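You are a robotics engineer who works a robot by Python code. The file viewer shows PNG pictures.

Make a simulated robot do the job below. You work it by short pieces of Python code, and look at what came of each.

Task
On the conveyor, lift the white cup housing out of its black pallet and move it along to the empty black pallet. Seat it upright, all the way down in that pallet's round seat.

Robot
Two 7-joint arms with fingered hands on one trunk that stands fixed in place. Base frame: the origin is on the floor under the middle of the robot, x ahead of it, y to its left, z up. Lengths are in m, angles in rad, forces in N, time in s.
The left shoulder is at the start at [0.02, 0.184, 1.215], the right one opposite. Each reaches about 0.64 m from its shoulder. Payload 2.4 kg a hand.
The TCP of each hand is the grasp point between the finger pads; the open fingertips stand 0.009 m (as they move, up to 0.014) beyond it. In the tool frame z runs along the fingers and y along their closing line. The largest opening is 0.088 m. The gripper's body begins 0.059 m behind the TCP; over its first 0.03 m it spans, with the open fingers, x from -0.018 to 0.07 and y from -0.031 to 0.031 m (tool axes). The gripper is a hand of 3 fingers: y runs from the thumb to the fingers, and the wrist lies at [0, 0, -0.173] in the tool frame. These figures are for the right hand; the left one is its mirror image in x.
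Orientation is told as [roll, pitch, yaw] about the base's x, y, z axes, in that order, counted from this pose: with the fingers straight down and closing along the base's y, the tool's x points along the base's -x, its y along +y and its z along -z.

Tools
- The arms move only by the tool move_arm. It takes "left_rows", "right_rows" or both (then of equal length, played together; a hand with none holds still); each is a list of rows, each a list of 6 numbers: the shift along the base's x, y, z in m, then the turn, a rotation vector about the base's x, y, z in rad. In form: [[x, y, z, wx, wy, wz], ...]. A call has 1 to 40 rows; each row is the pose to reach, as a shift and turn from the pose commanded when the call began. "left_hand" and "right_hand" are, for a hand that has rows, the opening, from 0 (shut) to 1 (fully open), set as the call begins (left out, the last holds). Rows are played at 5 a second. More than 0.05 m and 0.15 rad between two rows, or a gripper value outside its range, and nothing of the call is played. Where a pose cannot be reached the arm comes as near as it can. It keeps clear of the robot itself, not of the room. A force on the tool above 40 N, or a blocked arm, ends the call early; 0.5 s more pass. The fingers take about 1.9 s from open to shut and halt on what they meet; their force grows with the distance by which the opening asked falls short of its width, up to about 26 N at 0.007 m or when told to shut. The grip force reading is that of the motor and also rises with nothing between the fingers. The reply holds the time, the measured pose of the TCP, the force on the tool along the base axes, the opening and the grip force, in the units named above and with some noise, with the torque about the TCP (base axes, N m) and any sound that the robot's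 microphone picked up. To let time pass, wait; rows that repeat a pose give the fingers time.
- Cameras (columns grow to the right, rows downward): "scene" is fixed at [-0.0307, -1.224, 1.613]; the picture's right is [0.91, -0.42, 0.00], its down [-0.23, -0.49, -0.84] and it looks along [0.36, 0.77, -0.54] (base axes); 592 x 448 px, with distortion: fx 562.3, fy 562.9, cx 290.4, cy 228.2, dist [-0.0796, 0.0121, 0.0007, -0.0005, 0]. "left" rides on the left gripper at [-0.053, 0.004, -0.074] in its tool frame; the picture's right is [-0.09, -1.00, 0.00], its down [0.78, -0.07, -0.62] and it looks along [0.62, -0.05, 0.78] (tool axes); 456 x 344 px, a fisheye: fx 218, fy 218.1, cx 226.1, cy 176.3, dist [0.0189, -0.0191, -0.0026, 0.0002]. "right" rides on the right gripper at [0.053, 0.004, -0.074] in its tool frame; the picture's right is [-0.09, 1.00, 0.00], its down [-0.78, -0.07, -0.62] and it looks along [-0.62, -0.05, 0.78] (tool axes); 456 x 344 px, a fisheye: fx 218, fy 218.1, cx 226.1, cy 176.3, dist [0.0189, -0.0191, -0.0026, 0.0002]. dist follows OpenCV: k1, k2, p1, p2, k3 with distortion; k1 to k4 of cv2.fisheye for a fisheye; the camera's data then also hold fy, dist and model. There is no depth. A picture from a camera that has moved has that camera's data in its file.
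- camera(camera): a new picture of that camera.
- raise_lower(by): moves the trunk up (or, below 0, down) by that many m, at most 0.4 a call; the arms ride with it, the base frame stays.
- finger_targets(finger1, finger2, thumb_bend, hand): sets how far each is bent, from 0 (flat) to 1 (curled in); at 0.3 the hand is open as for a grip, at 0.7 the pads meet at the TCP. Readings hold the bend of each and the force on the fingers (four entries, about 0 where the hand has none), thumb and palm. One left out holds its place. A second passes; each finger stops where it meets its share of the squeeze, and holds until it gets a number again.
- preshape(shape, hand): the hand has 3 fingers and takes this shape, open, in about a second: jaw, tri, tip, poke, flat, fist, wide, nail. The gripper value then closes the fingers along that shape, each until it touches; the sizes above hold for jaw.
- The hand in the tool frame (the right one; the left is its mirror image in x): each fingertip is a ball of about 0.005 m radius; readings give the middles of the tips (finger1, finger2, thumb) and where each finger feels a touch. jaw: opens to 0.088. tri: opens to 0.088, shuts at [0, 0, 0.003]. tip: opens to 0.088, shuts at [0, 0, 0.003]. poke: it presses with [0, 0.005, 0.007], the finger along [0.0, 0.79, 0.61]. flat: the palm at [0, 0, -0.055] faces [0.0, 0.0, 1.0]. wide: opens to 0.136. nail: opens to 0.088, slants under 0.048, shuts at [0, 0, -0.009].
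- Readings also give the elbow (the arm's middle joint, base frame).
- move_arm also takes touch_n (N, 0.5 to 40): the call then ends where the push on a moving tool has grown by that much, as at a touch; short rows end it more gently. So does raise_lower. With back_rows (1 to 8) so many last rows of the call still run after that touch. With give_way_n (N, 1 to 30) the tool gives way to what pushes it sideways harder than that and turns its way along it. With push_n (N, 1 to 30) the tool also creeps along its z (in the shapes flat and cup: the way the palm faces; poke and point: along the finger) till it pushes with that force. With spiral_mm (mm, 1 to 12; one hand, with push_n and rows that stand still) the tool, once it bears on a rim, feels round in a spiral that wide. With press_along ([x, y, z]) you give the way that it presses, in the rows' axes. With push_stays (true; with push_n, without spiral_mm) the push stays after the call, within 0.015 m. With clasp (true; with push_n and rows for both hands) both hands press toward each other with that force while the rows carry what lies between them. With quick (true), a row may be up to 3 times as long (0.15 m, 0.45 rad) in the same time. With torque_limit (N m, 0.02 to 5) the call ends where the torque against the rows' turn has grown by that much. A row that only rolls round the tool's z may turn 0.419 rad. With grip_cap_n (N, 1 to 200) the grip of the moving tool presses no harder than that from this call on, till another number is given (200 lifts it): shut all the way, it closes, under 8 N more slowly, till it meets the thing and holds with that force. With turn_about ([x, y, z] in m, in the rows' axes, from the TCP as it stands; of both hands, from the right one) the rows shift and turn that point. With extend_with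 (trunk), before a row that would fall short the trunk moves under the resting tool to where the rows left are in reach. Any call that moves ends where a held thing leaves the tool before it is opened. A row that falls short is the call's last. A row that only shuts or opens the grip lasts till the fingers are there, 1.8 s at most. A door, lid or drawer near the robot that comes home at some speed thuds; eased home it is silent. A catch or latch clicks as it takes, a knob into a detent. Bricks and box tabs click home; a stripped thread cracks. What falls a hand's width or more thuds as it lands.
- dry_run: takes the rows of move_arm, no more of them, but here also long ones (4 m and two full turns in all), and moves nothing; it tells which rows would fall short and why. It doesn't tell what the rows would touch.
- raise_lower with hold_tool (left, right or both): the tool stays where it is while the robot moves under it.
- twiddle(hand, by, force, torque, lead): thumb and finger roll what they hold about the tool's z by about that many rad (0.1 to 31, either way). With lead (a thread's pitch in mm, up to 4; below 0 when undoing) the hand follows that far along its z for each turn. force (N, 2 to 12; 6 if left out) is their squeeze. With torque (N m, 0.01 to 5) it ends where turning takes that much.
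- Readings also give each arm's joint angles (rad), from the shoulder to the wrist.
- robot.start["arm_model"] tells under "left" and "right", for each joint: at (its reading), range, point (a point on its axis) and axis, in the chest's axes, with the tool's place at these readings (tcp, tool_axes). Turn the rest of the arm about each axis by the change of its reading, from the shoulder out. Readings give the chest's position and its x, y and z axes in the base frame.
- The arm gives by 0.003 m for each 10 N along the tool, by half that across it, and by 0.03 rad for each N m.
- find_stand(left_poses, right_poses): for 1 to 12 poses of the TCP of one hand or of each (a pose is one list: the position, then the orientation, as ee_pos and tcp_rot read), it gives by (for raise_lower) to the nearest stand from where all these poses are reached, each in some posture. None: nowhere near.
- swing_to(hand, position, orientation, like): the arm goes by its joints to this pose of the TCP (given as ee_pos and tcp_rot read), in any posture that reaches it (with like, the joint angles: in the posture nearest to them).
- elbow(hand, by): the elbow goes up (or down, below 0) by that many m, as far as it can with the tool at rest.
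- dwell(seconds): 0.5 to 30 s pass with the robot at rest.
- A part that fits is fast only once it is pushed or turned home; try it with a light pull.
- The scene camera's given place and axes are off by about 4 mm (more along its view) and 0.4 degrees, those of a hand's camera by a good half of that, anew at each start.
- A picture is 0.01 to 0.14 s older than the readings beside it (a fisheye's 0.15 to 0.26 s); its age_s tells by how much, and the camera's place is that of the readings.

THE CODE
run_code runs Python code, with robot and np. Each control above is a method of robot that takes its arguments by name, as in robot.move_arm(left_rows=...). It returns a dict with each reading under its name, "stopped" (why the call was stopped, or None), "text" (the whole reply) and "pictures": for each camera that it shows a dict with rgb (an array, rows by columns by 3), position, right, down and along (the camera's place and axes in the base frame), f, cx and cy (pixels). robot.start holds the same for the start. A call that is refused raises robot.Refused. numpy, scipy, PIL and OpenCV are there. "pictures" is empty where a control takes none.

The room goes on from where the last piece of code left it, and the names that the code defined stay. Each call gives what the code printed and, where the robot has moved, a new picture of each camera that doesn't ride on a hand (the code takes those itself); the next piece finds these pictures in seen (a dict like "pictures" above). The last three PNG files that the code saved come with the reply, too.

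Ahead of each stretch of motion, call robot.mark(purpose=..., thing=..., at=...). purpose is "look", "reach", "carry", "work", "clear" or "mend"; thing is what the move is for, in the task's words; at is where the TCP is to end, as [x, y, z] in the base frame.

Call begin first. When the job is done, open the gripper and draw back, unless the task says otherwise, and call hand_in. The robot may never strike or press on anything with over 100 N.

Request:
begin()

```text
The code runs in /workdir/runs/start0.
t: 0.0
left_ee_pos: [0.3268, -0.0135, 1.1652]
left_tcp_rot: [0.0, 0.001, 0.0]
left_force: [-0.2, -0.4, 0.2]
left_wrist_torque: [0.01, 0.01, 0.04]
left_grip_width: 0.0877
left_grasp_force: 0.0
left_shape: jaw
left_bend: [0.3, 0.3, 0.3]
left_finger forces: [0.1, 0.0, 0.0, 0.0, 0.0, 0.0]
left_fingertips: [[-0.0085, 0.0498, 0.0026], [0.0083, 0.0491, 0.002], [-0.0008, -0.0512, 0.0036]]
left_joint angles: [2.161, 0.106, 1.285, 1.415, 2.183, 1.48, -0.375]
left_elbow: [0.2211, 0.1842, 1.3416]
right_ee_pos: [0.2102, -0.2492, 1.0799]
right_tcp_rot: [-0.001, 0.001, 0.0]
right_force: [0.2, -0.6, -0.1]
right_wrist_torque: [0.0, 0.0, 0.03]
right_grip_width: 0.088
right_grasp_force: 0.0
right_shape: jaw
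right_bend: [0.3, 0.3, 0.3]
right_finger forces: [0.0, 0.0, 0.1, 0.0, 0.0, 0.0]
right_fingertips: [[0.0077, 0.0497, 0.0044], [-0.008, 0.0499, 0.0041], [0.0002, -0.0503, 0.0033]]
right_joint angles: [2.958, 0.213, -0.265, 2.463, -0.347, -0.469, -1.56]
right_elbow: [0.0856, -0.2439, 1.4389]
trunk travel left (down, up): [-0.429, 0.401]
chest position: [0.0013, -0.0002, 1.2147]
chest axes: [[1.0, 0.0, -0.0002], [0.0, 1.0, 0.0001], [0.0002, -0.0001, 1.0]]
at 0 s; pictures: scene
```

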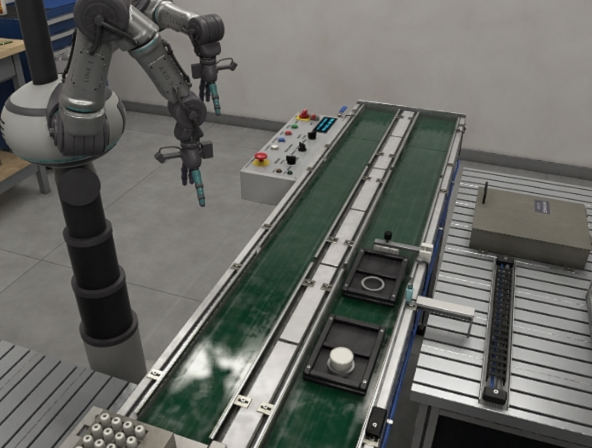

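```python
from PIL import Image
import cv2
print(robot.start.keys())
sc=robot.start['pictures']['scene']
print({k:v for k,v in sc.items() if k!='rgb'})
im=Image.fromarray(sc['rgb']); im.crop((280,215,460,415)).resize((1080,1200),Image.BICUBIC).save('crop.png')
r=robot.camera(camera='right'); pr=r['pictures']['right']
print({k:v for k,v in pr.items() if k!='rgb'})
Image.fromarray(pr['rgb']).resize((912,688),Image.BICUBIC).save('r.png')
r=robot.camera(camera='left'); pl=r['pictures']['left']
print({k:v for k,v in pl.items() if k!='rgb'})
Image.fromarray(pl['rgb']).resize((912,688),Image.BICUBIC).save('l.png')
print(robot.start['arm_model'])
```

```text
dict_keys(['stopped', 'text', 't', 'left_ee_pos', 'left_tcp_rot', 'left_force', 'left_wrist_torque', 'left_grip_width', 'left_grasp_force', 'left_shape', 'left_bend', 'left_finger forces', 'left_fingertips', 'left_joint angles', 'left_elbow', 'right_ee_pos', 'right_tcp_rot', 'right_force', 'right_wrist_torque', 'right_grip_width', 'right_grasp_force', 'right_shape', 'right_bend', 'right_finger forces', 'right_fingertips', 'right_joint angles', 'right_elbow', 'trunk travel left (down, up)', 'chest position', 'chest axes', 'pictures', 'arm_model'])
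{'position': array([-0.0307, -1.224 ,  1.613 ]), 'right': array([ 0.9073, -0.4206,  0.    ]), 'down': array([-0.2254, -0.4863, -0.8442]), 'along': array([ 0.3551,  0.7659, -0.536 ]), 'f': 562.3, 'cx': 290.4, 'cy': 228.2, 'fy': 562.9, 'dist': array([-0.0796,  0.0121,  0.0007, -0.0005,  0.    ]), 'model': 'radial', 'age_s': 0.06}
{'position': array([ 0.1562, -0.2442,  1.1538]), 'right': array([ 0.0841,  0.9965, -0.001 ]), 'down': array([ 0.7805, -0.0653,  0.6217]), 'along': array([ 0.6194, -0.0531, -0.7832]), 'f': 218.0, 'cx': 226.1, 'cy': 176.3, 'fy': 218.1, 'dist': array([ 0.0189, -0.0191, -0.0026,  0.0002]), 'model': 'fisheye', 'age_s': 0.193}
{'position': array([ 0.3791, -0.0085,  1.2395]), 'right': array([ 8.570e-02, -9.963e-01, -4.000e-04]), 'down': array([-0.7802, -0.0673,  0.6219]), 'along': array([-0.6197, -0.053 , -0.7831]), 'f': 218.0, 'cx': 226.1, 'cy': 176.3, 'fy': 218.1, 'dist': array([ 0.0189, -0.0191, -0.0026,  0.0002]), 'model': 'fisheye', 'age_s': 0.197}
{'left': {'at': [2.15984, 0.10629, 1.28491, 1.41633, 2.18393, 1.47986, -0.37577], 'range': [[-1.15192, 2.96706], [-0.40143, 2.56563], [-2.56563, 2.56563], [0.03491, 2.51327], [-2.86234, 2.86234], [-2.00713, 2.00713], [-3.00197, 3.00197]], 'point': [[0.0197, 0.1233, 0.0002], [0.0197, 0.1844, 0.0002], [0.0791, 0.192, 0.0399], [0.2238, 0.1848, 0.1277], [0.2701, 0.126, 0.1364], [0.325, -0.0131, 0.1228], [0.325, -0.0131, 0.0678]], 'axis': [[0.0, -1.0, 0.0001], [-0.5558, 0.0001, 0.8313], [-0.8266, -0.1062, -0.5526], [0.5083, 0.2804, -0.8142], [-0.3658, 0.9263, 0.0907], [0.9301, 0.3673, 0.0003], [-0.0004, 0.0001, 1.0]], 'slides': [False, False, False, False, False, False, False], 'tcp': [0.3251, -0.0131, -0.0503], 'tool_axes': [[-1.0, -0.0003, -0.0004], [-0.0003, 1.0, -0.0001], [0.0004, -0.0001, -1.0]]}, 'right':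 {'at': [2.95886, 0.21345, -0.26477, 2.46196, -0.3475, -0.46897, -1.5605], 'range': [[-1.15192, 2.96706], [-0.40143, 2.56563], [-2.56563, 2.56563], [0.03491, 2.51327], [-2.86234, 2.86234], [-2.00713, 2.00713], [-3.00197, 3.00197]], 'point': [[0.0197, -0.1231, 0.0002], [0.0197, -0.1842, 0.0002], [0.0325, -0.1994, 0.0692], [0.0868, -0.2416, 0.2241], [0.1408, -0.25, 0.1722], [0.2087, -0.2494, 0.0383], [0.2087, -0.2494, -0.0167]], 'axis': [[0.0, -1.0, 0.0001], [0.9834, 0.0, -0.1816], [0.1774, -0.2118, 0.9611], [0.2944, 0.9433, 0.1535], [0.4521, 0.0041, -0.8919], [0.01, -1.0, 0.0005], [0.0002, -0.0005, -1.0]], 'slides': [False, False, False, False, False, False, False], 'tcp': [0.2087, -0.2495, -0.1348], 'tool_axes': [[-1.0, 0.0004, -0.0002], [0.0004, 1.0, -0.0005], [0.0002, -0.0005, -1.0]]}}
at 0 s; pictures: crop.png, r.png, l.png
```

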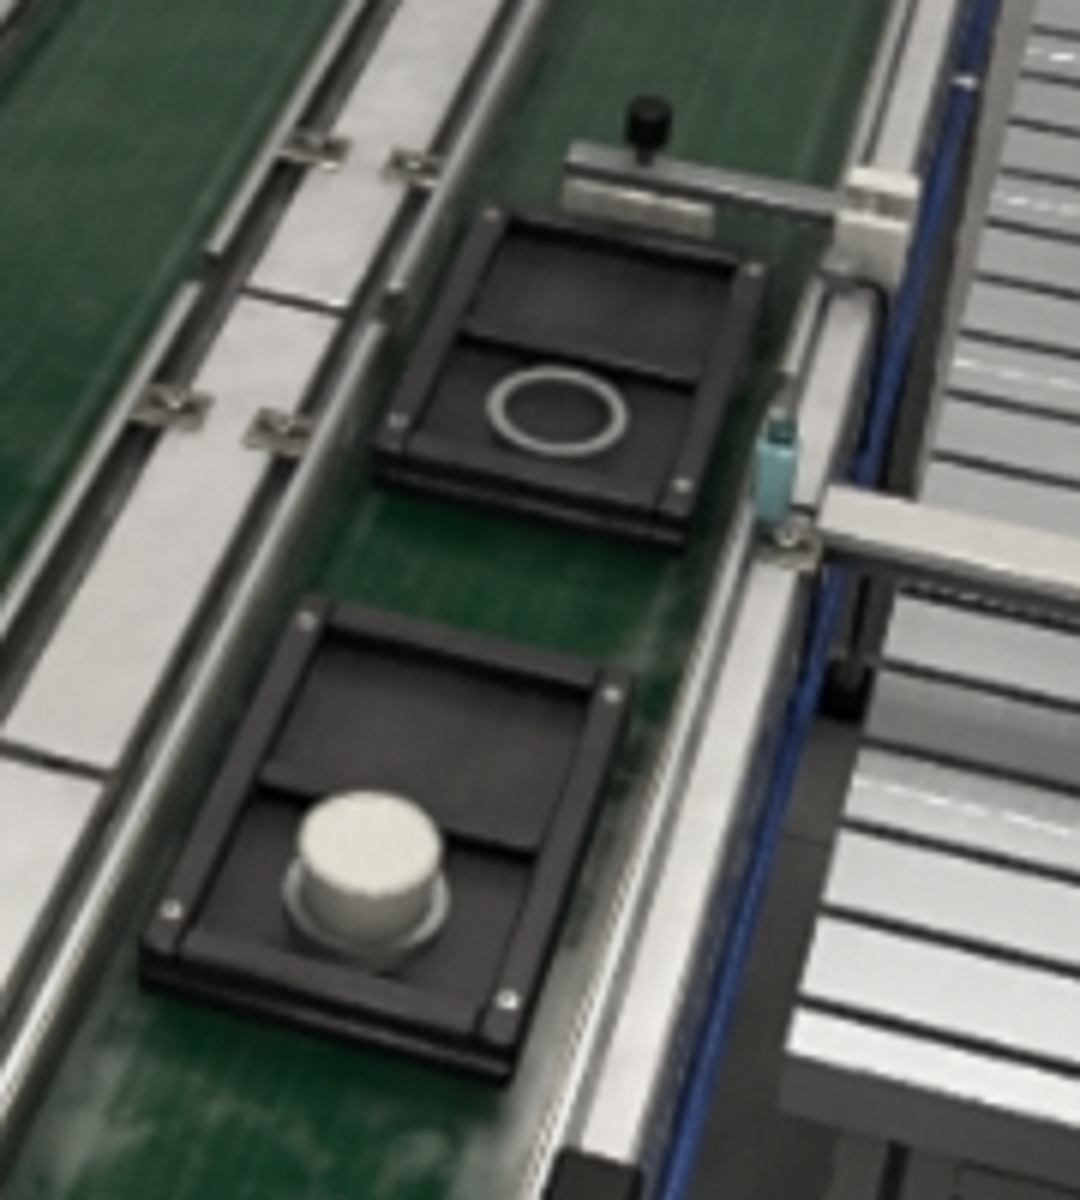

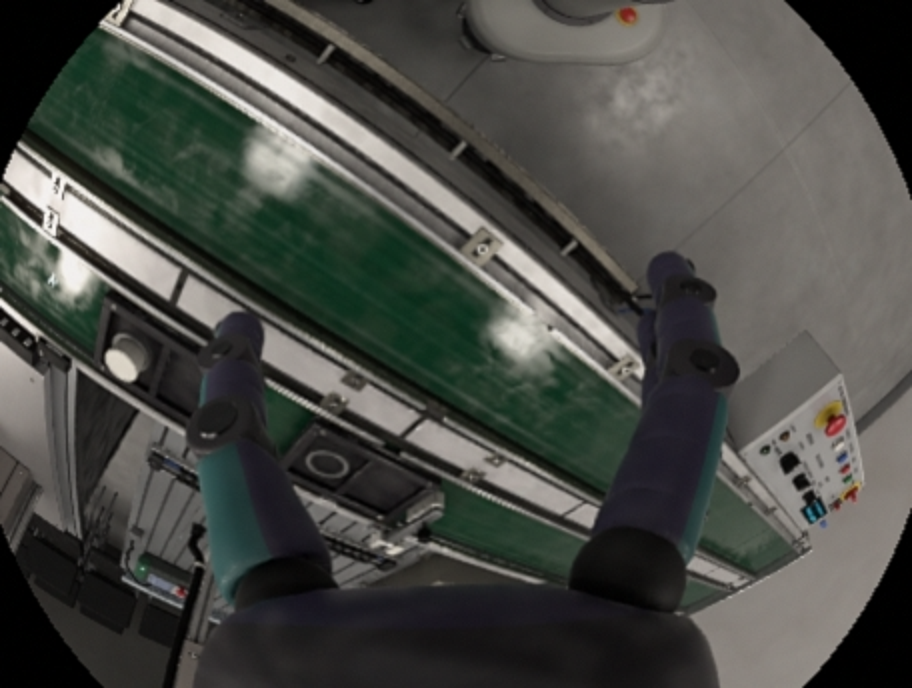

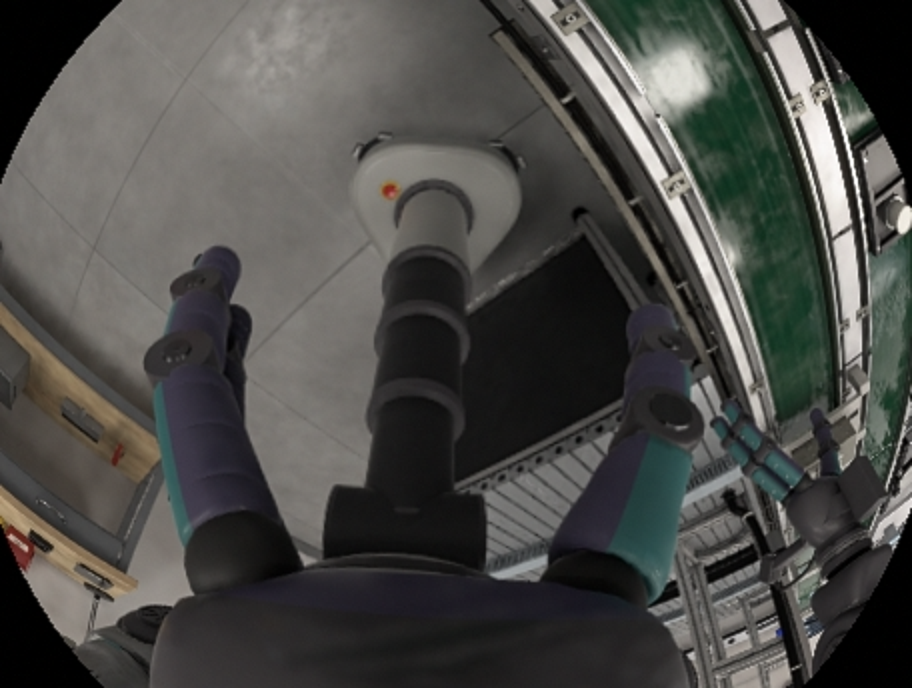

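```python
def ray(p,u,v):
    K=np.array([[p['f'],0,p['cx']],[0,p['fy'],p['cy']],[0,0,1.]])
    pt=np.array([[[u,v]]],float)
    if p['model']=='fisheye':
        xd=(u-p['cx'])/p['f']; yd=(v-p['cy'])/p['fy']; td=np.hypot(xd,yd); k=p['dist']; t=td
        for _ in range(30):
            t=td/(1+k[0]*t**2+k[1]*t**4+k[2]*t**6+k[3]*t**8)
        d=np.array([xd/td*np.sin(t),yd/td*np.sin(t),np.cos(t)])
    else:
        n=cv2.undistortPoints(pt,K,np.array(p['dist']))[0,0]; d=np.array([n[0],n[1],1.])
    w=d[0]*p['right']+d[1]*p['down']+d[2]*p['along']
    return np.array(p['position']),w/np.linalg.norm(w)
def proj(p,X):
    X=np.atleast_2d(X)-p['position']
    c=np.stack([X@p['right'],X@p['down'],X@p['along']],1)
    k=p['dist']
    if p['model']=='fisheye':
        r=np.hypot(c[:,0],c[:,1]); t=np.arctan2(r,c[:,2]); td=t*(1+k[0]*t**2+k[1]*t**4+k[2]*t**6+k[3]*t**8)
        return np.stack([p['cx']+p['f']*td*c[:,0]/r,p['cy']+p['fy']*td*c[:,1]/r],1)
    x=c[:,0]/c[:,2];y=c[:,1]/c[:,2];r2=x*x+y*y;s=1+k[0]*r2+k[1]*r2*r2+k[4]*r2**3
    xd=x*s+2*k[2]*x*y+k[3]*(r2+2*x*x); yd=y*s+k[2]*(r2+2*y*y)+2*k[3]*x*y
    return np.stack([p['cx']+p['f']*xd,p['cy']+p['fy']*yd],1)
def tri(*rs):
    A=np.zeros((3,3));b=np.zeros(3)
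    for o,d in rs:
        M=np.eye(3)-np.outer(d,d);A+=M;b+=M@o
    X=np.linalg.solve(A,b)
    return X,[round(float(np.linalg.norm(np.cross(X-o,d))),4) for o,d in rs]
def onz(p,u,v,z):
    o,d=ray(p,u,v);return o+d*(z-o[2])/d[2]
def c2(x,y,x0=280,y0=215,s=6): return (x0+(x+.5)/s-.5,y0+(y+.5)/s-.5)
def crop(p,box,s,name):
    Image.fromarray(p['rgb']).crop(box).resize(((box[2]-box[0])*s,(box[3]-box[1])*s),Image.BICUBIC).save(name)
print('cup top',tri(ray(sc,*c2(370,842)),ray(pr,*c2(122,364,0,0,2))))
print('ring',tri(ray(sc,*c2(557,411)),ray(pr,*c2(327,464,0,0,2))))
crop(pr,(30,130,240,290),5,'r.png')
crop(pl,(400,50,456,150),8,'l.png')
```

```text
cup top (array([ 0.35901231, -0.60105309,  0.87991248]), [0.0002, 0.0002])
ring (array([ 0.53844475, -0.4219651 ,  0.85868056]), [0.0009, 0.0009])
at 0 s; pictures: r.png, l.png
```

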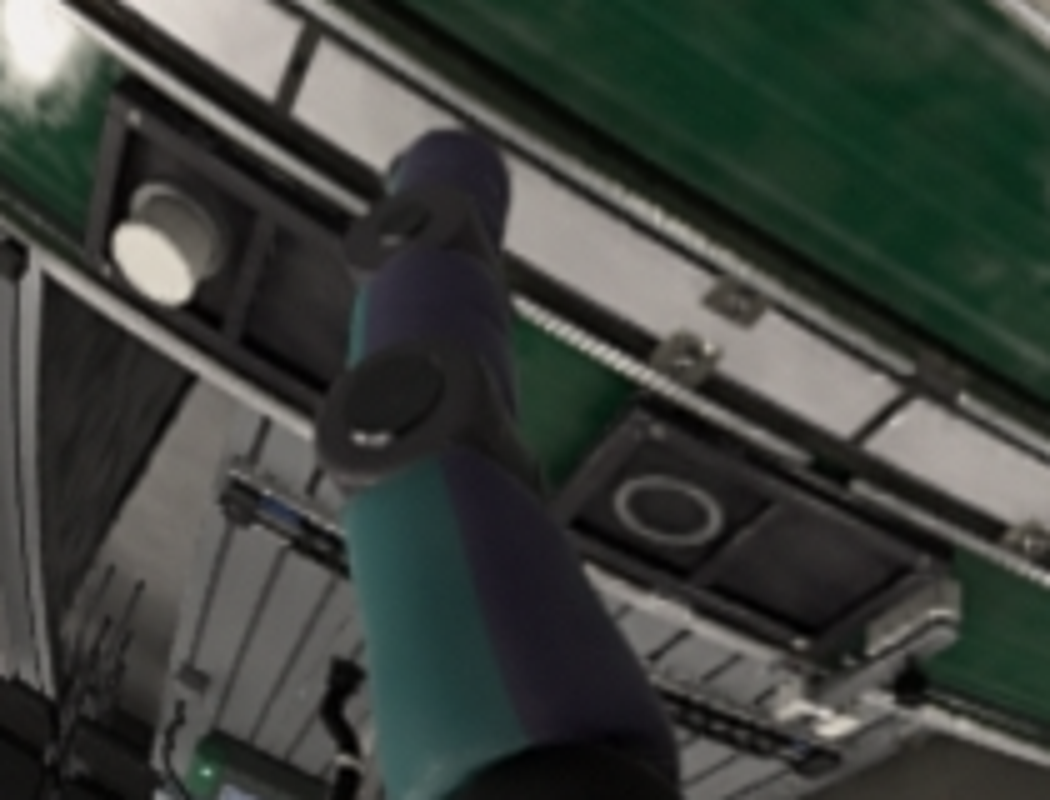

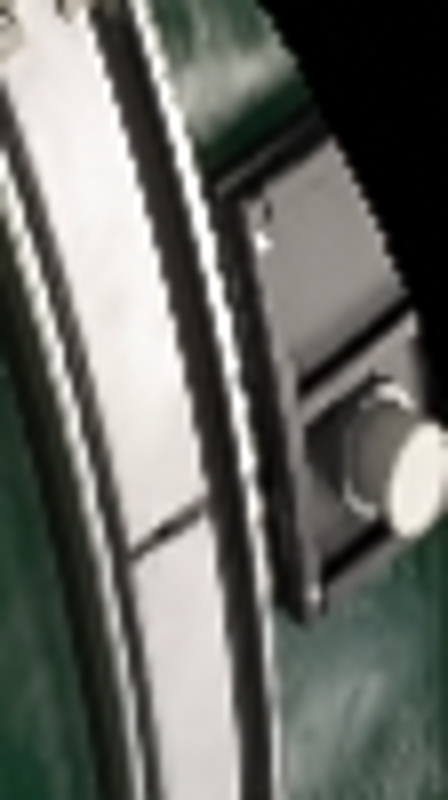

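```python
from scipy.spatial.transform import Rotation as Rot
def c3(x,y): return c2(x,y,30,130,5)
def c4(x,y): return c2(x,y,400,50,8)
print('cuptop',tri(ray(sc,*c2(370,842)),ray(pr,*c3(151,263)),ray(pl,*c4(420,480))))
print('ring',tri(ray(sc,*c2(557,411)),ray(pr,*c3(667,511))))
print('A screw near-left',tri(ray(sc,*c2(172,909)),ray(pr,*c3(134,117)),ray(pl,*c4(316,596))))
print('A screw near-right',tri(ray(sc,*c2(508,999)),ray(pr,*c3(106,268))))
print('A screw far-left',tri(ray(sc,*c2(307,622)),ray(pl,*c4(262,240))))
print('B screw near-left',tri(ray(sc,*c2(398,421)),ray(pr,*c3(657,430))))
print('B screw far-right',tri(ray(sc,*c2(752,270)),ray(pr,*c3(800,643))))
print('knob',tri(ray(sc,*c2(648,118)),ray(pr,*c3(912,685))))
print('bracket',tri(ray(sc,*c2(175,405)),ray(pr,*c3(736,300))),tri(ray(sc,*c2(283,428)),ray(pr,*c3(686,355))))
for n,uv in dict(near_edge1=(152,374),near_edge2=(235,266),near_edge3=(266,226),panel1=(241,171),panel2=(292,180),estop=(261,158)).items():
    print(n,onz(sc,*uv,0.85).round(3))
R0=np.diag([-1.,1,-1])
def toolR(az,tilt,flip=True):
    # fingers point along azimuth az, tilted from straight down by tilt; flip: camera on top
    R=Rot.from_euler('z',az).as_matrix()@Rot.from_euler('y',-tilt).as_matrix()@R0
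    if flip: R=R@Rot.from_euler('z',np.pi).as_matrix()
    return R
def rpy(R): return Rot.from_matrix(R@R0.T).as_euler('xyz')
cup=np.array([0.359,-0.601,0.868]); seat=np.array([0.538,-0.422,0.868])
sh=np.array([0.02,-0.184])
azc=np.arctan2(*(cup[:2]-sh)[::-1]); azs=np.arctan2(*(seat[:2]-sh)[::-1]); print(np.degrees([azc,azs]))
for fl in (True,False):
  for t in (0,20,30,40,45,50,55,60,70):
    P=[list(cup)+list(rpy(toolR(azc,np.radians(t),fl))),list(seat)+list(rpy(toolR(azs,np.radians(t),fl)))]
    try:
        r=robot.find_stand(right_poses=P); print(fl,t,r['text'])
    except Exception as e: print(fl,t,e)
```

```text
cuptop (array([ 0.36178128, -0.60240859,  0.87981771]), [0.003, 0.003, 0.0049])
ring (array([ 0.53812873, -0.42240232,  0.85908103]), [0.0009, 0.0009])
A screw near-left (array([ 0.30312627, -0.5873227 ,  0.86284012]), [0.0029, 0.0026, 0.0048])
A screw near-right (array([ 0.37289006, -0.660152  ,  0.86375581]), [0.0004, 0.0004])
A screw far-left (array([ 0.40413598, -0.48648937,  0.86062227]), [0.0038, 0.0038])
B screw near-left (array([ 0.47932727, -0.40798225,  0.86273531]), [0.0, 0.0])
B screw far-right (array([ 0.65019671, -0.38274849,  0.86268232]), [0.0013, 0.0013])
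knob (array([ 0.63946236, -0.31992923,  0.89617908]), [0.0003, 0.0003])
bracket (array([ 0.41486187, -0.35857775,  0.85655687]), [0.0002, 0.0002]) (array([ 0.444062 , -0.3864767,  0.8555095]), [0.0005, 0.0005])
near_edge1 [ 0.041 -0.475  0.85 ]
near_edge2 [ 0.292 -0.227  0.85 ]
near_edge3 [ 0.423 -0.098  0.85 ]
panel1 [0.475 0.221 0.85 ]
panel2 [0.59  0.103 0.85 ]
estop [0.564 0.28  0.85 ]
[-50.89062642 -24.67686317]
True 0 by: None
True 20 by: None
True 30 by: None
True 40 by: None
True 45 by: None
True 50 by: -0.2
True 55 by: -0.2
True 60 by: -0.2
True 70 by: -0.3
False 0 by: None
False 20 by: None
False 30 by: None
False 40 by: None
False 45 by: None
False 50 by: -0.2
False 55 by: -0.2
False 60 by: -0.2
False 70 by: -0.3
at 0 s; pictures: scene
```

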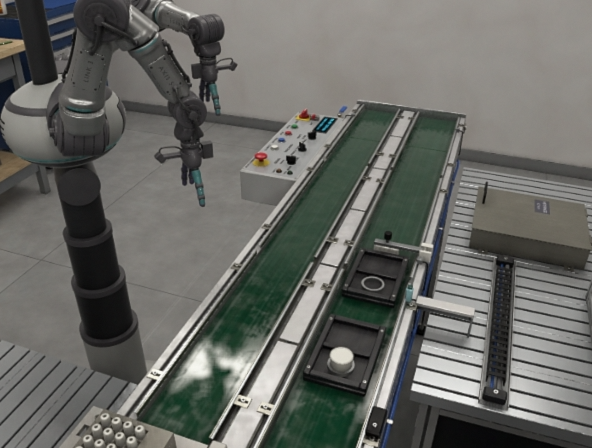

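```python
from scipy.optimize import least_squares
am=robot.start['arm_model']['right']
q0=np.array(am['at']); PT=np.array(am['point']); AX=np.array(am['axis']); AX/=np.linalg.norm(AX,axis=1)[:,None]; RG=np.array(am['range'])
T0=np.array(am['tcp']); TA=np.array(am['tool_axes']).T
def fk(q,chest):
    R=np.eye(3);t=np.zeros(3);pts=[]
    for i in range(7):
        pts.append(R@PT[i]+t+chest)
        Ri=Rot.from_rotvec(AX[i]*(q[i]-q0[i])).as_matrix()
        t=R@(PT[i]-Ri@PT[i])+t; R=R@Ri
    return R@T0+t+chest,R@TA,np.array(pts)
ch0=np.array(robot.start['chest position'])
def ik(p,R,chest,qi,w=1e-3,qref=None):
    qref=qi if qref is None else qref
    def f(q):
        a,b,_=fk(q,chest); return np.r_[a-p,0.2*Rot.from_matrix(b@R.T).as_rotvec(),w*(q-qref)]
    s=least_squares(f,np.clip(qi,RG[:,0]+.021,RG[:,1]-.021),bounds=(RG[:,0]+.02,RG[:,1]-.02))
    return s.x,np.linalg.norm(s.fun[:6])
for t in (50,53,55,58,60):
  for dz in (-0.15,-0.2,-0.25):
    out=[]
    for P,az in ((cup,azc),(cup,np.radians(-30)),(seat,azs),(seat+[0,0,0.05],azs)):
        R=toolR(az,np.radians(t)); w=P+[0,0,.004]-0.173*R[:,2]
        out.append(round(float(np.linalg.norm(w-(ch0+[0,0,dz]+PT[1]))),3))
    print(t,dz,out)
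print('max',max(np.linalg.norm(fk(np.r_[q0[:3],e,q0[4:]],ch0)[2][5]-ch0-PT[1]) for e in np.linspace(.035,1,50)))
for e in (.035,.2,.4,.6,.8,1.): print(e,np.linalg.norm(fk(np.r_[q0[:3],e,q0[4:]],ch0)[2][5]-ch0-PT[1]).round(4))
rng=np.random.default_rng(0)
R=toolR(azc,np.radians(56))
for i in range(14):
    qi=rng.uniform(RG[:,0],RG[:,1]) if i else q0
    q,e=ik(cup,R,ch0+[0,0,-.2],qi,qref=q0)
    if e<2e-3: print(q.round(2),round(e,4),fk(q,ch0+[0,0,-.2])[2][3].round(3))
for uv in ((0,340),(130,385),(60,360)): print(onz(sc,*uv,0.8).round(3))
```

```text
50 -0.15 [0.412, 0.423, 0.444, 0.438]
50 -0.2 [0.405, 0.417, 0.438, 0.437]
50 -0.25 [0.404, 0.416, 0.437, 0.442]
53 -0.15 [0.408, 0.42, 0.44, 0.433]
53 -0.2 [0.4, 0.412, 0.433, 0.431]
53 -0.25 [0.398, 0.411, 0.431, 0.435]
55 -0.15 [0.406, 0.418, 0.437, 0.429]
55 -0.2 [0.397, 0.41, 0.429, 0.427]
55 -0.25 [0.395, 0.407, 0.427, 0.431]
58 -0.15 [0.403, 0.415, 0.434, 0.425]
58 -0.2 [0.393, 0.406, 0.425, 0.422]
58 -0.25 [0.39, 0.403, 0.422, 0.425]
60 -0.15 [0.401, 0.414, 0.432, 0.423]
60 -0.2 [0.391, 0.404, 0.423, 0.419]
60 -0.25 [0.387, 0.4, 0.419, 0.421]
max 0.4630377074927989
0.035 0.4609
0.2 0.463
0.4 0.4613
0.6 0.455
0.8 0.4442
1.0 0.429
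[ 2.44  0.97 -0.32  1.32 -2.52 -0.31 -2.54] 0.0 [ 0.123 -0.386  1.098]
[ 2.09  0.55 -0.77  1.32  2.49 -0.32 -0.55] 0.0 [ 0.199 -0.324  1.096]
[ 2.55  1.28  0.02  1.32  0.79  0.54 -0.04] 0.0 [ 0.081 -0.414  1.057]
[ 2.44  0.97 -0.32  1.32 -2.52 -0.31 -2.54] 0.0 [ 0.123 -0.386  1.098]
[-0.9   2.45  2.55  1.32 -0.23  0.23  1.89] 0.0001 [ 0.171 -0.349  1.107]
[ 2.55  1.28  0.02  1.32  0.79  0.54 -0.04] 0.0 [ 0.081 -0.414  1.057]
[ 2.55  1.28  0.02  1.32  0.79  0.54 -0.04] 0.0 [ 0.081 -0.414  1.057]
[ 1.74  0.32 -1.17  1.32 -0.78  0.61 -2.98] 0.0 [ 0.239 -0.283  1.042]
[ 2.44  0.97 -0.32  1.32 -2.52 -0.31 -2.54] 0.0 [ 0.123 -0.386  1.098]
[ 2.55  1.28  0.02  1.32  0.79  0.54 -0.04] 0.0 [ 0.081 -0.414  1.057]
[ 2.55  1.28  0.02  1.32  0.79  0.54 -0.04] 0.0 [ 0.081 -0.414  1.057]
[ 2.55  1.28  0.02  1.32  0.79  0.54 -0.04] 0.0 [ 0.081 -0.414  1.057]
[ 2.55  1.28  0.02  1.32  0.79  0.54 -0.04] 0.0 [ 0.081 -0.414  1.057]
[-0.226 -0.202  0.8  ]
[ 0.001 -0.436  0.8  ]
[-0.115 -0.313  0.8  ]
at 0 s; pictures: none, as the robot has not moved
```

```python
TILT=np.radians(50); az0=np.radians(-45)
Rg=toolR(az0,TILT)
pre=np.array([0.327,-0.569,1.135])
qg,e=ik(pre,Rg,ch0,np.array([2.55,1.28,0.02,1.32,0.79,0.54,-0.04]),w=1e-3)
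print(qg.round(2),e,fk(qg,ch0)[2][3].round(3))
for s in np.linspace(0,1,9):
    p,R,pts=fk(q0+(qg-q0)*s,ch0); print(p.round(3),R[:,2].round(2),R[:,0].round(2),pts[3].round(3))
ch1=ch0+[0,0,-.2]
q=qg
for P,az in ((cup,az0),(cup+[0,0,.04],az0),((cup+seat)/2+[0,0,.05],(az0+azs)/2),(seat+[0,0,.04],azs),(seat,azs)):
    q,e=ik(P,toolR(az,TILT),ch1,q); print(q.round(2),round(e,4),fk(q,ch1)[2][3].round(3))
for t in (46,47,48,49,50):
  for az in (-25,-30,-35,-45):
    print(t,az,robot.find_stand(right_poses=[list(seat+[0,0,.003])+list(rpy(toolR(np.radians(az),np.radians(t))))])['text'])
```

```text
[ 2.69  1.76  0.77  1.58  0.87  1.18 -0.89] 1.6654344537250363e-05 [ 0.027 -0.423  1.183]
[ 0.21 -0.25  1.08] [ 0. -0. -1.] [-1.  0. -0.] [ 0.088 -0.242  1.439]
[ 0.287 -0.21   1.094] [ 0.3   0.23 -0.92] [-0.94  0.22 -0.26] [ 0.093 -0.282  1.423]
[ 0.356 -0.191  1.134] [ 0.59  0.37 -0.72] [-0.77  0.53 -0.35] [ 0.095 -0.319  1.4  ]
[ 0.413 -0.206  1.189] [ 0.82  0.35 -0.46] [-0.5   0.83 -0.25] [ 0.094 -0.352  1.371]
[ 0.448 -0.26   1.238] [ 0.96  0.18 -0.23] [-0.17  0.98  0.03] [ 0.088 -0.38   1.338]
[ 0.457 -0.343  1.262] [ 0.99 -0.1  -0.13] [0.15 0.9  0.4 ] [ 0.078 -0.402  1.301]
[ 0.438 -0.437  1.251] [ 0.9  -0.38 -0.19] [0.39 0.57 0.72] [ 0.065 -0.416  1.262]
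[ 0.392 -0.518  1.205] [ 0.74 -0.55 -0.38] [0.5  0.07 0.86] [ 0.047 -0.424  1.222]
[ 0.327 -0.569  1.135] [ 0.54 -0.54 -0.64] [ 0.45 -0.45  0.77] [ 0.027 -0.423  1.183]
[ 2.28  1.47  0.6   1.23  1.07  0.64 -0.69] 0.0 [ 0.065 -0.421  1.024]
[ 2.4   1.49  0.68  1.24  1.1   0.8  -0.83] 0.0 [ 0.06  -0.422  1.027]
[ 2.17  1.17  0.73  1.23  1.22  0.71 -0.67] 0.0 [ 0.123 -0.398  1.061]
[ 1.88  0.79  0.88  0.91  1.46  0.61 -0.8 ] 0.0 [ 0.199 -0.341  1.055]
[ 1.78  0.78  0.86  0.89  1.4   0.52 -0.71] 0.0 [ 0.205 -0.338  1.037]
46 -25 by: None
46 -30 by: None
46 -35 by: None
46 -45 by: None
47 -25 by: None
47 -30 by: None
47 -35 by: None
47 -45 by: None
48 -25 by: None
48 -30 by: None
48 -35 by: None
48 -45 by: None
49 -25 by: None
49 -30 by: None
49 -35 by: None
49 -45 by: None
50 -25 by: -0.2
50 -30 by: -0.2
50 -35 by: None
50 -45 by: None
at 0 s; pictures: scene
```

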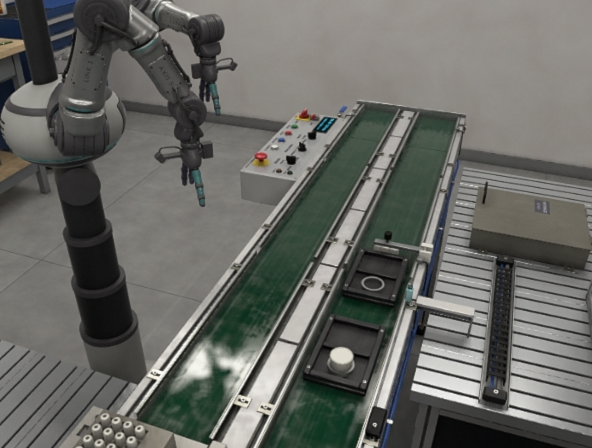

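```python
TILT=np.radians(54)
Rg=toolR(az0,TILT)
p0=np.array(robot.start['right_ee_pos'])
def dev(qg):
    a=fk(q0,ch0)[0];b=fk(qg,ch0)[0];d=(b-a)/np.linalg.norm(b-a)
    ps=np.array([fk(q0+(qg-q0)*s,ch0)[0] for s in np.linspace(0,1,15)])
    return np.linalg.norm(np.cross(ps-a,d),axis=1).max().round(3),np.linalg.norm(np.diff(ps,axis=0),axis=1).sum().round(3)
seenq=[]
for i in range(60):
    qi=rng.uniform(RG[:,0],RG[:,1])
    q,e=ik(pre,Rg,ch0,qi,w=3e-4)
    el=fk(q,ch0)[2][3]
    if e<1e-3 and q[0]>1.5 and el[2]>1.18: seenq.append((el[2],q,el))
for z,q,el in sorted(seenq,key=lambda a:a[0]): print(q.round(2),el.round(3),dev(q),np.abs(q-q0).max().round(2))
def path_rows(pa,Ra,poses):
    return [list(p-pa)+list(Rot.from_matrix(R@Ra.T).as_rotvec()) for p,R in poses]
for tot in (135,-225):
    n=32 if tot<0 else 22
    poses=[]
    for s in np.linspace(0,1,n+1)[1:]:
        R=Rot.from_rotvec(np.array([np.sin(az0),-np.cos(az0),0])*TILT*s).as_matrix()@Rot.from_euler('z',np.radians(tot)*s).as_matrix()@R0
        poses.append((p0+(pre-p0)*s,R))
    print(np.abs(R-Rg).max())
    print(tot,robot.dry_run(right_rows=path_rows(p0,R0,poses))['text'])
```

```text
[ 2.33  1.75  1.03  1.63  0.83  1.07 -0.78] [ 0.015 -0.424  1.191] (np.float64(0.261), np.float64(0.738)) 1.54
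[ 1.67  1.72  1.58  1.63  0.89  0.98 -0.69] [ 0.011 -0.425  1.214] (np.float64(0.265), np.float64(0.789)) 1.84
[ 1.51  1.72  1.71  1.63  0.9   0.96 -0.67] [ 0.011 -0.425  1.219] (np.float64(0.264), np.float64(0.804)) 1.97
[ 2.06  0.22 -1.25  1.63  2.16 -0.79  0.02] [ 0.226 -0.262  1.314] (np.float64(0.061), np.float64(0.375)) 2.51
[ 2.25  0.3  -1.1   1.63 -1.03  0.61  2.98] [ 0.201 -0.277  1.345] (np.float64(0.041), np.float64(0.359)) 4.54
[ 2.27  0.31 -1.08  1.63  2.11 -0.58 -0.19] [ 0.197 -0.28   1.348] (np.float64(0.058), np.float64(0.372)) 2.46
[ 2.88  0.76 -0.67  1.63  0.61  0.19  0.59] [ 0.083 -0.361  1.366] (np.float64(0.088), np.float64(0.402)) 2.15
[ 2.84  0.73 -0.69  1.63  0.45  0.17  0.8 ] [ 0.089 -0.357  1.369] (np.float64(0.082), np.float64(0.394)) 2.36
[ 2.82  0.71 -0.7   1.63  0.34  0.16  0.93] [ 0.093 -0.354  1.37 ] (np.float64(0.078), np.float64(0.39)) 2.49
[ 2.82  0.71 -0.7   1.63  0.33  0.16  0.94] [ 0.093 -0.354  1.37 ] (np.float64(0.078), np.float64(0.39)) 2.5
[ 2.82  0.71 -0.7   1.63 -2.84 -0.16 -2.17] [ 0.094 -0.353  1.37 ] (np.float64(0.042), np.float64(0.36)) 2.49
[ 2.82  0.71 -0.7   1.63 -2.84 -0.16 -2.17] [ 0.094 -0.353  1.37 ] (np.float64(0.042), np.float64(0.36)) 2.49
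[ 2.82  0.71 -0.7   1.63 -2.84 -0.16 -2.17] [ 0.094 -0.353  1.37 ] (np.float64(0.042), np.float64(0.36)) 2.49
[ 2.81  0.7  -0.71  1.63  0.25  0.15  1.04] [ 0.096 -0.352  1.371] (np.float64(0.075), np.float64(0.387)) 2.6
[ 2.8   0.7  -0.71  1.63  0.2   0.15  1.09] [ 0.097 -0.351  1.371] (np.float64(0.074), np.float64(0.385)) 2.66
[ 2.54  0.48 -0.88  1.63 -0.94  0.31  2.55] [ 0.15  -0.312  1.373] (np.float64(0.046), np.float64(0.361)) 4.11
[ 2.54  0.48 -0.88  1.63  2.2  -0.31 -0.6 ] [ 0.149 -0.313  1.373] (np.float64(0.078), np.float64(0.393)) 2.55
[ 2.76  0.66 -0.74  1.63 -0.13  0.15  1.48] [ 0.106 -0.344  1.374] (np.float64(0.065), np.float64(0.377)) 3.04
[ 2.65  0.56 -0.81  1.63 -0.72  0.21  2.2 ] [ 0.128 -0.328  1.376] (np.float64(0.052), np.float64(0.365)) 3.76
[ 2.65  0.56 -0.81  1.63 -0.72  0.21  2.19] [ 0.128 -0.328  1.376] (np.float64(0.052), np.float64(0.365)) 3.76
2.374978490285105e-16
135 every row is in reach
right fingertips at the last pose, as now bent (base frame): [[0.297, -0.61, 1.14], [0.29, -0.603, 1.127], [0.363, -0.536, 1.134]]
1.2647554656599485e-16
-225 right hand would fall short: row 26, 27, 28, 29, 30, 31 (row 26: joint 7 at its end (1 is at the shoulder); short by 0.002 m and 1.379 rad; another posture of the arm reaches the last pose; with extend_with the robot looks for a place from which the rows are in reach)
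right fingertips at the last pose, as now bent (base frame): [[0.297, -0.61, 1.14], [0.29, -0.603, 1.127], [0.363, -0.536, 1.134]]
at 0 s; pictures: scene
```

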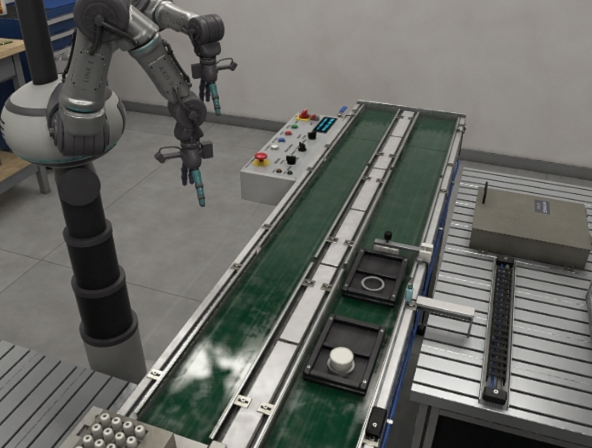

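```python
def ik_el(p,R,chest,qi,ez):
    def f(q):
        a,b,pts=fk(q,chest); return np.r_[a-p,0.2*Rot.from_matrix(b@R.T).as_rotvec(),0.1*(pts[3][2]-chest[2]-ez)]
    s=least_squares(f,np.clip(qi,RG[:,0]+.021,RG[:,1]-.021),bounds=(RG[:,0]+.02,RG[:,1]-.02))
    return s.x,np.linalg.norm(s.fun[:6])
q=np.array([2.88,0.76,-0.67,1.63,0.61,0.19,0.59])
for ez in (0.15,0.14,0.13,0.12,0.10,0.08,0.06,0.04):
    q,e=ik_el(pre,Rg,ch0,q,ez); print(ez,q.round(2),round(e,4),dev(q))
print()
for ez in (0.09,0.06,0.03):
  q=np.array([2.55,1.28,0.02,1.32,0.79,0.54,-0.04])
  for P,az in ((cup,az0),(cup+[0,0,.04],az0),((cup+seat)/2+[0,0,.05],(az0+azs)/2),(seat+[0,0,.04],azs),(seat,azs)):
    q,e=ik_el(P,toolR(az,TILT),ch1,q,ez); print(ez,q.round(2),round(e,4),fk(q,ch1)[2][3].round(3))
```

```text
0.15 [ 2.89  0.77 -0.67  1.63  0.66  0.2   0.53] 0.0 (np.float64(0.091), np.float64(0.405))
0.14 [ 2.95  0.83 -0.64  1.63  0.83  0.25  0.29] 0.0 (np.float64(0.1), np.float64(0.418))
0.13 [ 2.95  0.83 -0.64  1.63  0.83  0.25  0.29] 0.0002 (np.float64(0.1), np.float64(0.418))
0.12 [ 2.95  0.83 -0.64  1.63  0.83  0.25  0.29] 0.0003 (np.float64(0.1), np.float64(0.418))
0.1 [ 2.95  0.83 -0.64  1.63  0.84  0.25  0.28] 0.0005 (np.float64(0.101), np.float64(0.419))
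0.08 [ 2.95  0.83 -0.64  1.63  0.84  0.25  0.28] 0.0008 (np.float64(0.101), np.float64(0.419))
0.06 [ 2.95  0.83 -0.64  1.63  0.85  0.25  0.27] 0.001 (np.float64(0.101), np.float64(0.42))
0.04 [ 2.95  0.83 -0.63  1.63  0.85  0.25  0.27] 0.0013 (np.float64(0.101), np.float64(0.42))

0.09 [ 2.39  0.87 -0.47  1.28 -0.12  0.14  1.43] 0.0 [ 0.137 -0.375  1.105]
0.09 [ 2.72  1.06 -0.32  1.31  1.21  0.3  -0.26] 0.0 [ 0.088 -0.397  1.105]
0.09 [ 2.42  0.94  0.11  1.3   1.23  0.4  -0.28] 0.0 [ 0.136 -0.376  1.105]
0.09 [ 2.08  0.4  -0.16  1.    2.84  0.1  -1.31] 0.0001 [ 0.224 -0.283  1.099]
0.09 [ 1.97  0.4  -0.15  0.98  2.84  0.02 -1.28] 0.0004 [ 0.232 -0.282  1.076]
0.06 [ 2.59  1.18 -0.17  1.28  0.93  0.33 -0.08] 0.0 [ 0.088 -0.408  1.075]
0.06 [ 2.84  1.25 -0.16  1.31  1.14  0.49 -0.48] 0.0 [ 0.067 -0.413  1.075]
0.06 [ 2.31  1.12  0.46  1.3   1.12  0.59 -0.45] 0.0 [ 0.121 -0.395  1.075]
0.06 [ 2.01  0.73  0.52  1.    1.46  0.42 -0.55] 0.0 [ 0.2   -0.334  1.075]
0.06 [ 1.97  0.44 -0.09  0.97  1.94  0.04 -0.44] 0.0 [ 0.23  -0.288  1.075]
0.03 [ 2.63  1.37  0.06  1.28  0.95  0.49 -0.38] 0.0 [ 0.068 -0.419  1.045]
0.03 [ 2.88  1.42  0.03  1.31  1.05  0.65 -0.62] 0.0 [ 0.056 -0.421  1.045]
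0.03 [ 2.04  1.24  0.94  1.3   1.01  0.74 -0.58] 0.0 [ 0.114 -0.404  1.045]
0.03 [ 1.82  0.86  1.03  1.    1.18  0.62 -0.65] 0.0 [ 0.191 -0.352  1.045]
0.03 [ 1.84  0.77  0.7   0.97  1.22  0.42 -0.43] 0.0 [ 0.203 -0.339  1.045]
at 0 s; pictures: none, as the robot has not moved
```

```python
robot.mark(purpose="reach",thing="white cup housing",at=[0.359,-0.601,0.872])
r=robot.swing_to(hand='right',position=list(pre),orientation=list(rpy(Rg)),like=[2.86,0.75,-0.68,1.63,0.56,0.18,0.65])
print(r['text'])
c=robot.camera(camera='right'); p1=c['pictures']['right']
crop(p1,(0,0,456,344),3,'r.png')
```

```text
t: 2.6
left_ee_pos: [0.3271, -0.0136, 1.1649]
left_tcp_rot: [0.0, 0.001, 0.0]
left_force: [1.0, -0.1, -0.5]
left_wrist_torque: [0.0, 0.04, 0.01]
left_grip_width: 0.0877
left_grasp_force: 0.2
left_shape: jaw
left_bend: [0.3, 0.3, 0.3]
left_finger forces: [0.1, 0.0, 0.0, 0.1, 0.0, 0.0]
left_fingertips: [[-0.0085, 0.0498, 0.0026], [0.0083, 0.0491, 0.002], [-0.0008, -0.0512, 0.0036]]
left_joint angles: [2.159, 0.105, 1.285, 1.414, 2.183, 1.48, -0.377]
left_elbow: [0.2227, 0.1831, 1.3397]
right_ee_pos: [0.3277, -0.5687, 1.1342]
right_tcp_rot: [-0.007, 0.944, 2.35]
right_force: [-0.3, -1.0, -0.4]
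right_wrist_torque: [0.0, -0.04, -0.03]
right_grip_width: 0.088
right_grasp_force: 0.1
right_shape: jaw
right_bend: [0.3, 0.3, 0.3]
right_finger forces: [0.0, 0.0, 0.0, 0.0, 0.0, 0.0]
right_fingertips: [[0.0077, 0.0497, 0.0044], [-0.008, 0.0499, 0.0041], [0.0002, -0.0503, 0.0033]]
right_joint angles: [2.868, 0.759, -0.672, 1.63, 0.585, 0.187, 0.632]
right_elbow: [0.0822, -0.3627, 1.3648]
trunk travel left (down, up): [-0.429, 0.401]
chest position: [0.0013, -0.0002, 1.2143]
chest axes: [[1.0, 0.0, -0.0003], [0.0, 1.0, 0.0001], [0.0003, -0.0001, 1.0]]
at 3 s; pictures: scene, r.png
```

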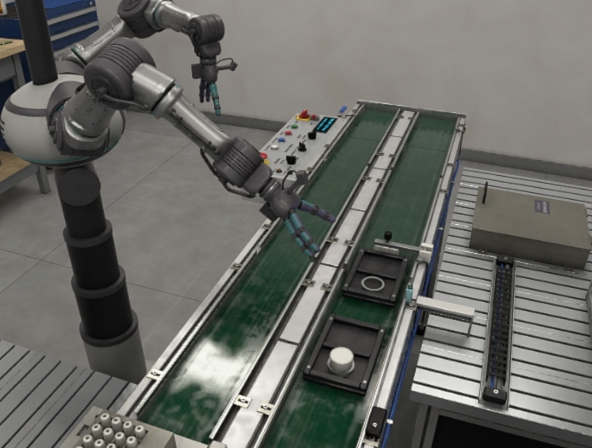

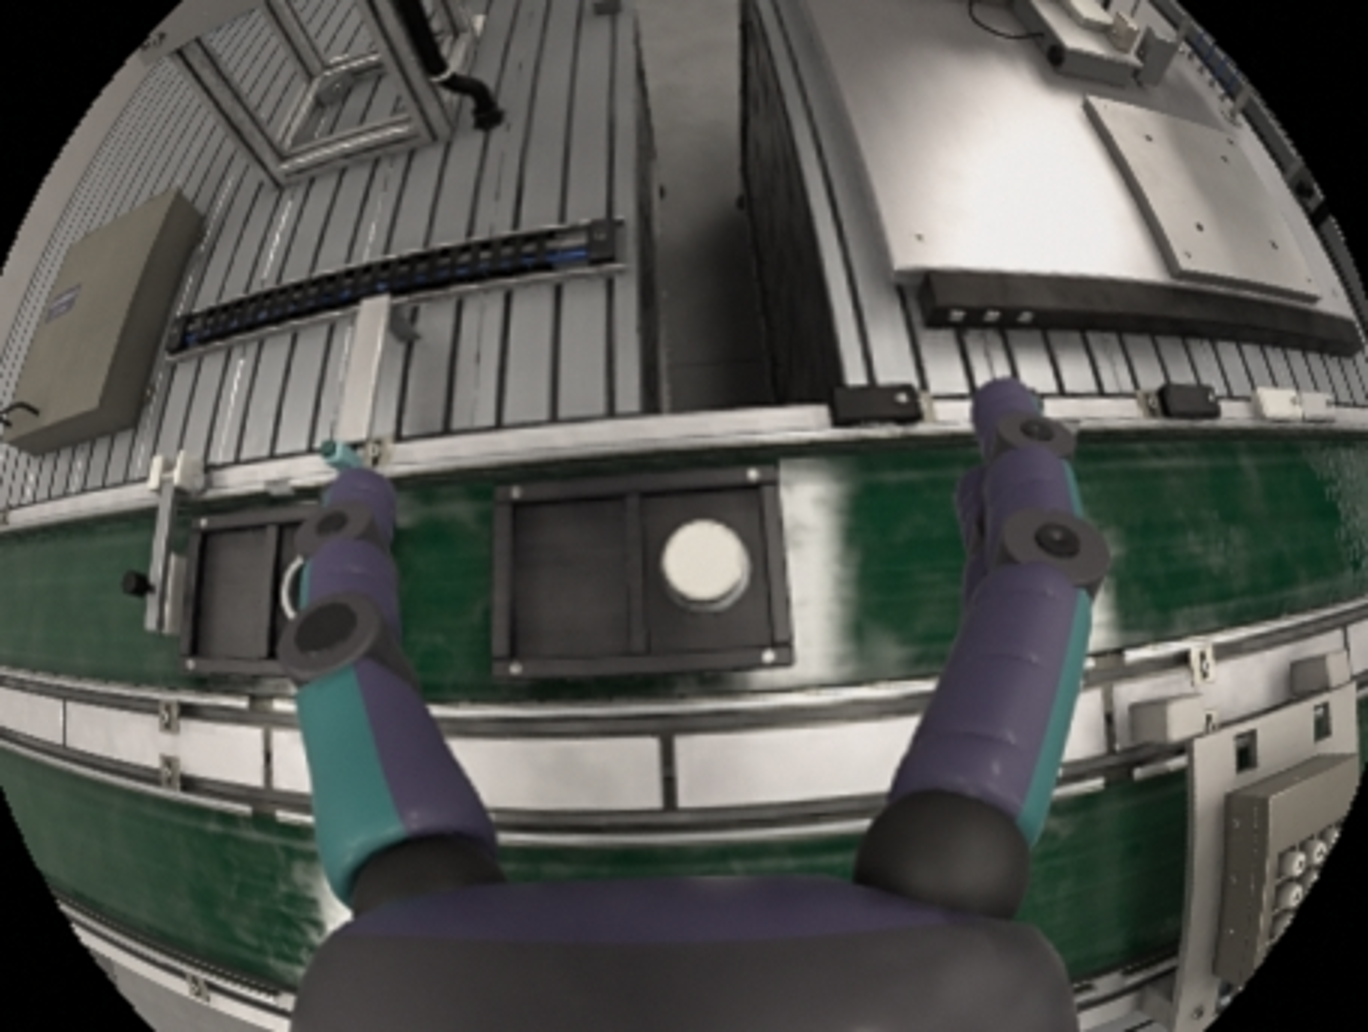

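```python
r=robot.raise_lower(by=-0.2)
def show(r,keys=('stopped','t','right_ee_pos','right_tcp_rot','right_force','right_wrist_torque','right_grip_width','right_grasp_force','right_bend','right_finger forces','right_fingertips','right_joint angles','right_elbow','chest position')):
    for k in keys: print(k,r.get(k))
show(r)
c=robot.camera(camera='right'); p2=c['pictures']['right']
crop(p2,(0,0,456,344),3,'r.png')
```

```text
stopped None
t 5.5
right_ee_pos [0.3267, -0.5698, 0.9343]
right_tcp_rot [-0.006, 0.945, 2.353]
right_force [0.4, -1.0, -0.3]
right_wrist_torque [0.04, 0.01, -0.02]
right_grip_width 0.088
right_grasp_force 0.0
right_bend [0.3, 0.3, 0.3]
right_finger forces [0.0, 0.1, 0.0, 0.1, 0.1, 0.0]
right_fingertips [[0.0077, 0.0497, 0.0044], [-0.008, 0.0499, 0.0041], [0.0002, -0.0503, 0.0033]]
right_joint angles [2.859, 0.756, -0.677, 1.63, 0.524, 0.183, 0.696]
right_elbow [0.0829, -0.3621, 1.168]
chest position [0.001, -0.001, 1.017]
at 6 s; pictures: scene, r.png
```

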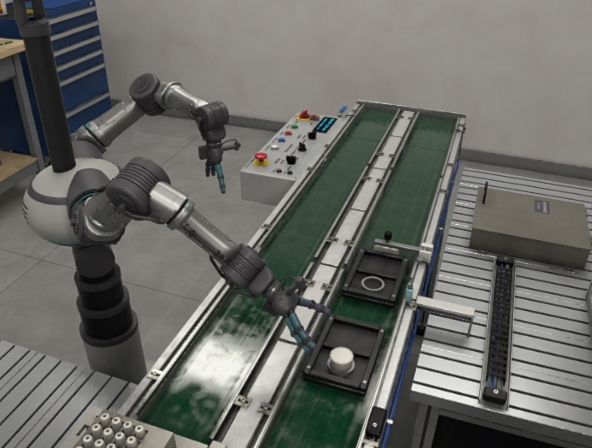

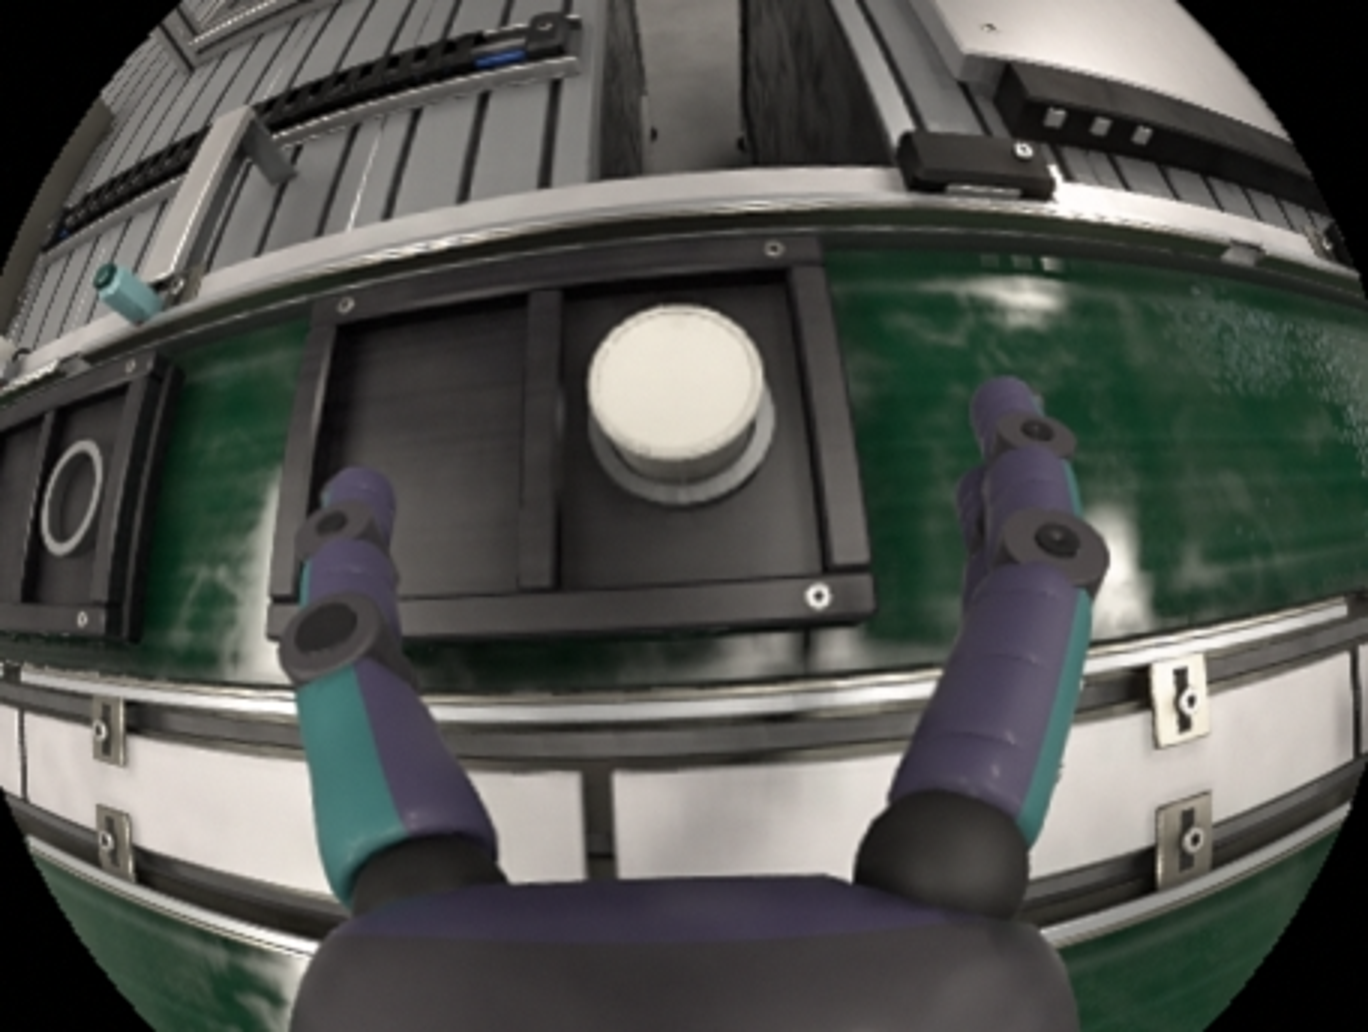

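```python
def avg(cam,n=6):
    ps=[robot.camera(camera=cam)['pictures'][cam] for _ in range(n)]
    p=dict(ps[-1]); p['rgb']=np.mean([q['rgb'] for q in ps],0).round().astype(np.uint8)
    for k in ('position','right','down','along'): p[k]=np.mean([q[k] for q in ps],0)
    return p
p2=avg('right'); sc2=avg('scene')
def cropg(p,box,s,name,g=0.65):
    a=(255*(p['rgb']/255.)**g).astype(np.uint8)
    Image.fromarray(a).crop(box).resize(((box[2]-box[0])*s,(box[3]-box[1])*s),Image.BICUBIC).save(name)
cropg(p2,(160,70,300,220),8,'a.png')
cropg(sc2,(300,310,390,400),12,'b.png')
cropg(p1,(160,145,275,235),10,'c.png')
print({k:v for k,v in p2.items() if k!='rgb'})
```

```text
{'position': array([ 0.3016, -0.5508,  1.02  ]), 'right': array([-0.7389, -0.6699, -0.0721]), 'down': array([-0.6331,  0.7269, -0.2663]), 'along': array([ 0.2308, -0.1511, -0.9612]), 'f': 218.0, 'cx': 226.1, 'cy': 176.3, 'fy': 218.1, 'dist': array([ 0.0189, -0.0191, -0.0026,  0.0002]), 'model': 'fisheye', 'age_s': 0.188}
at 6 s; pictures: a.png, b.png, c.png
```

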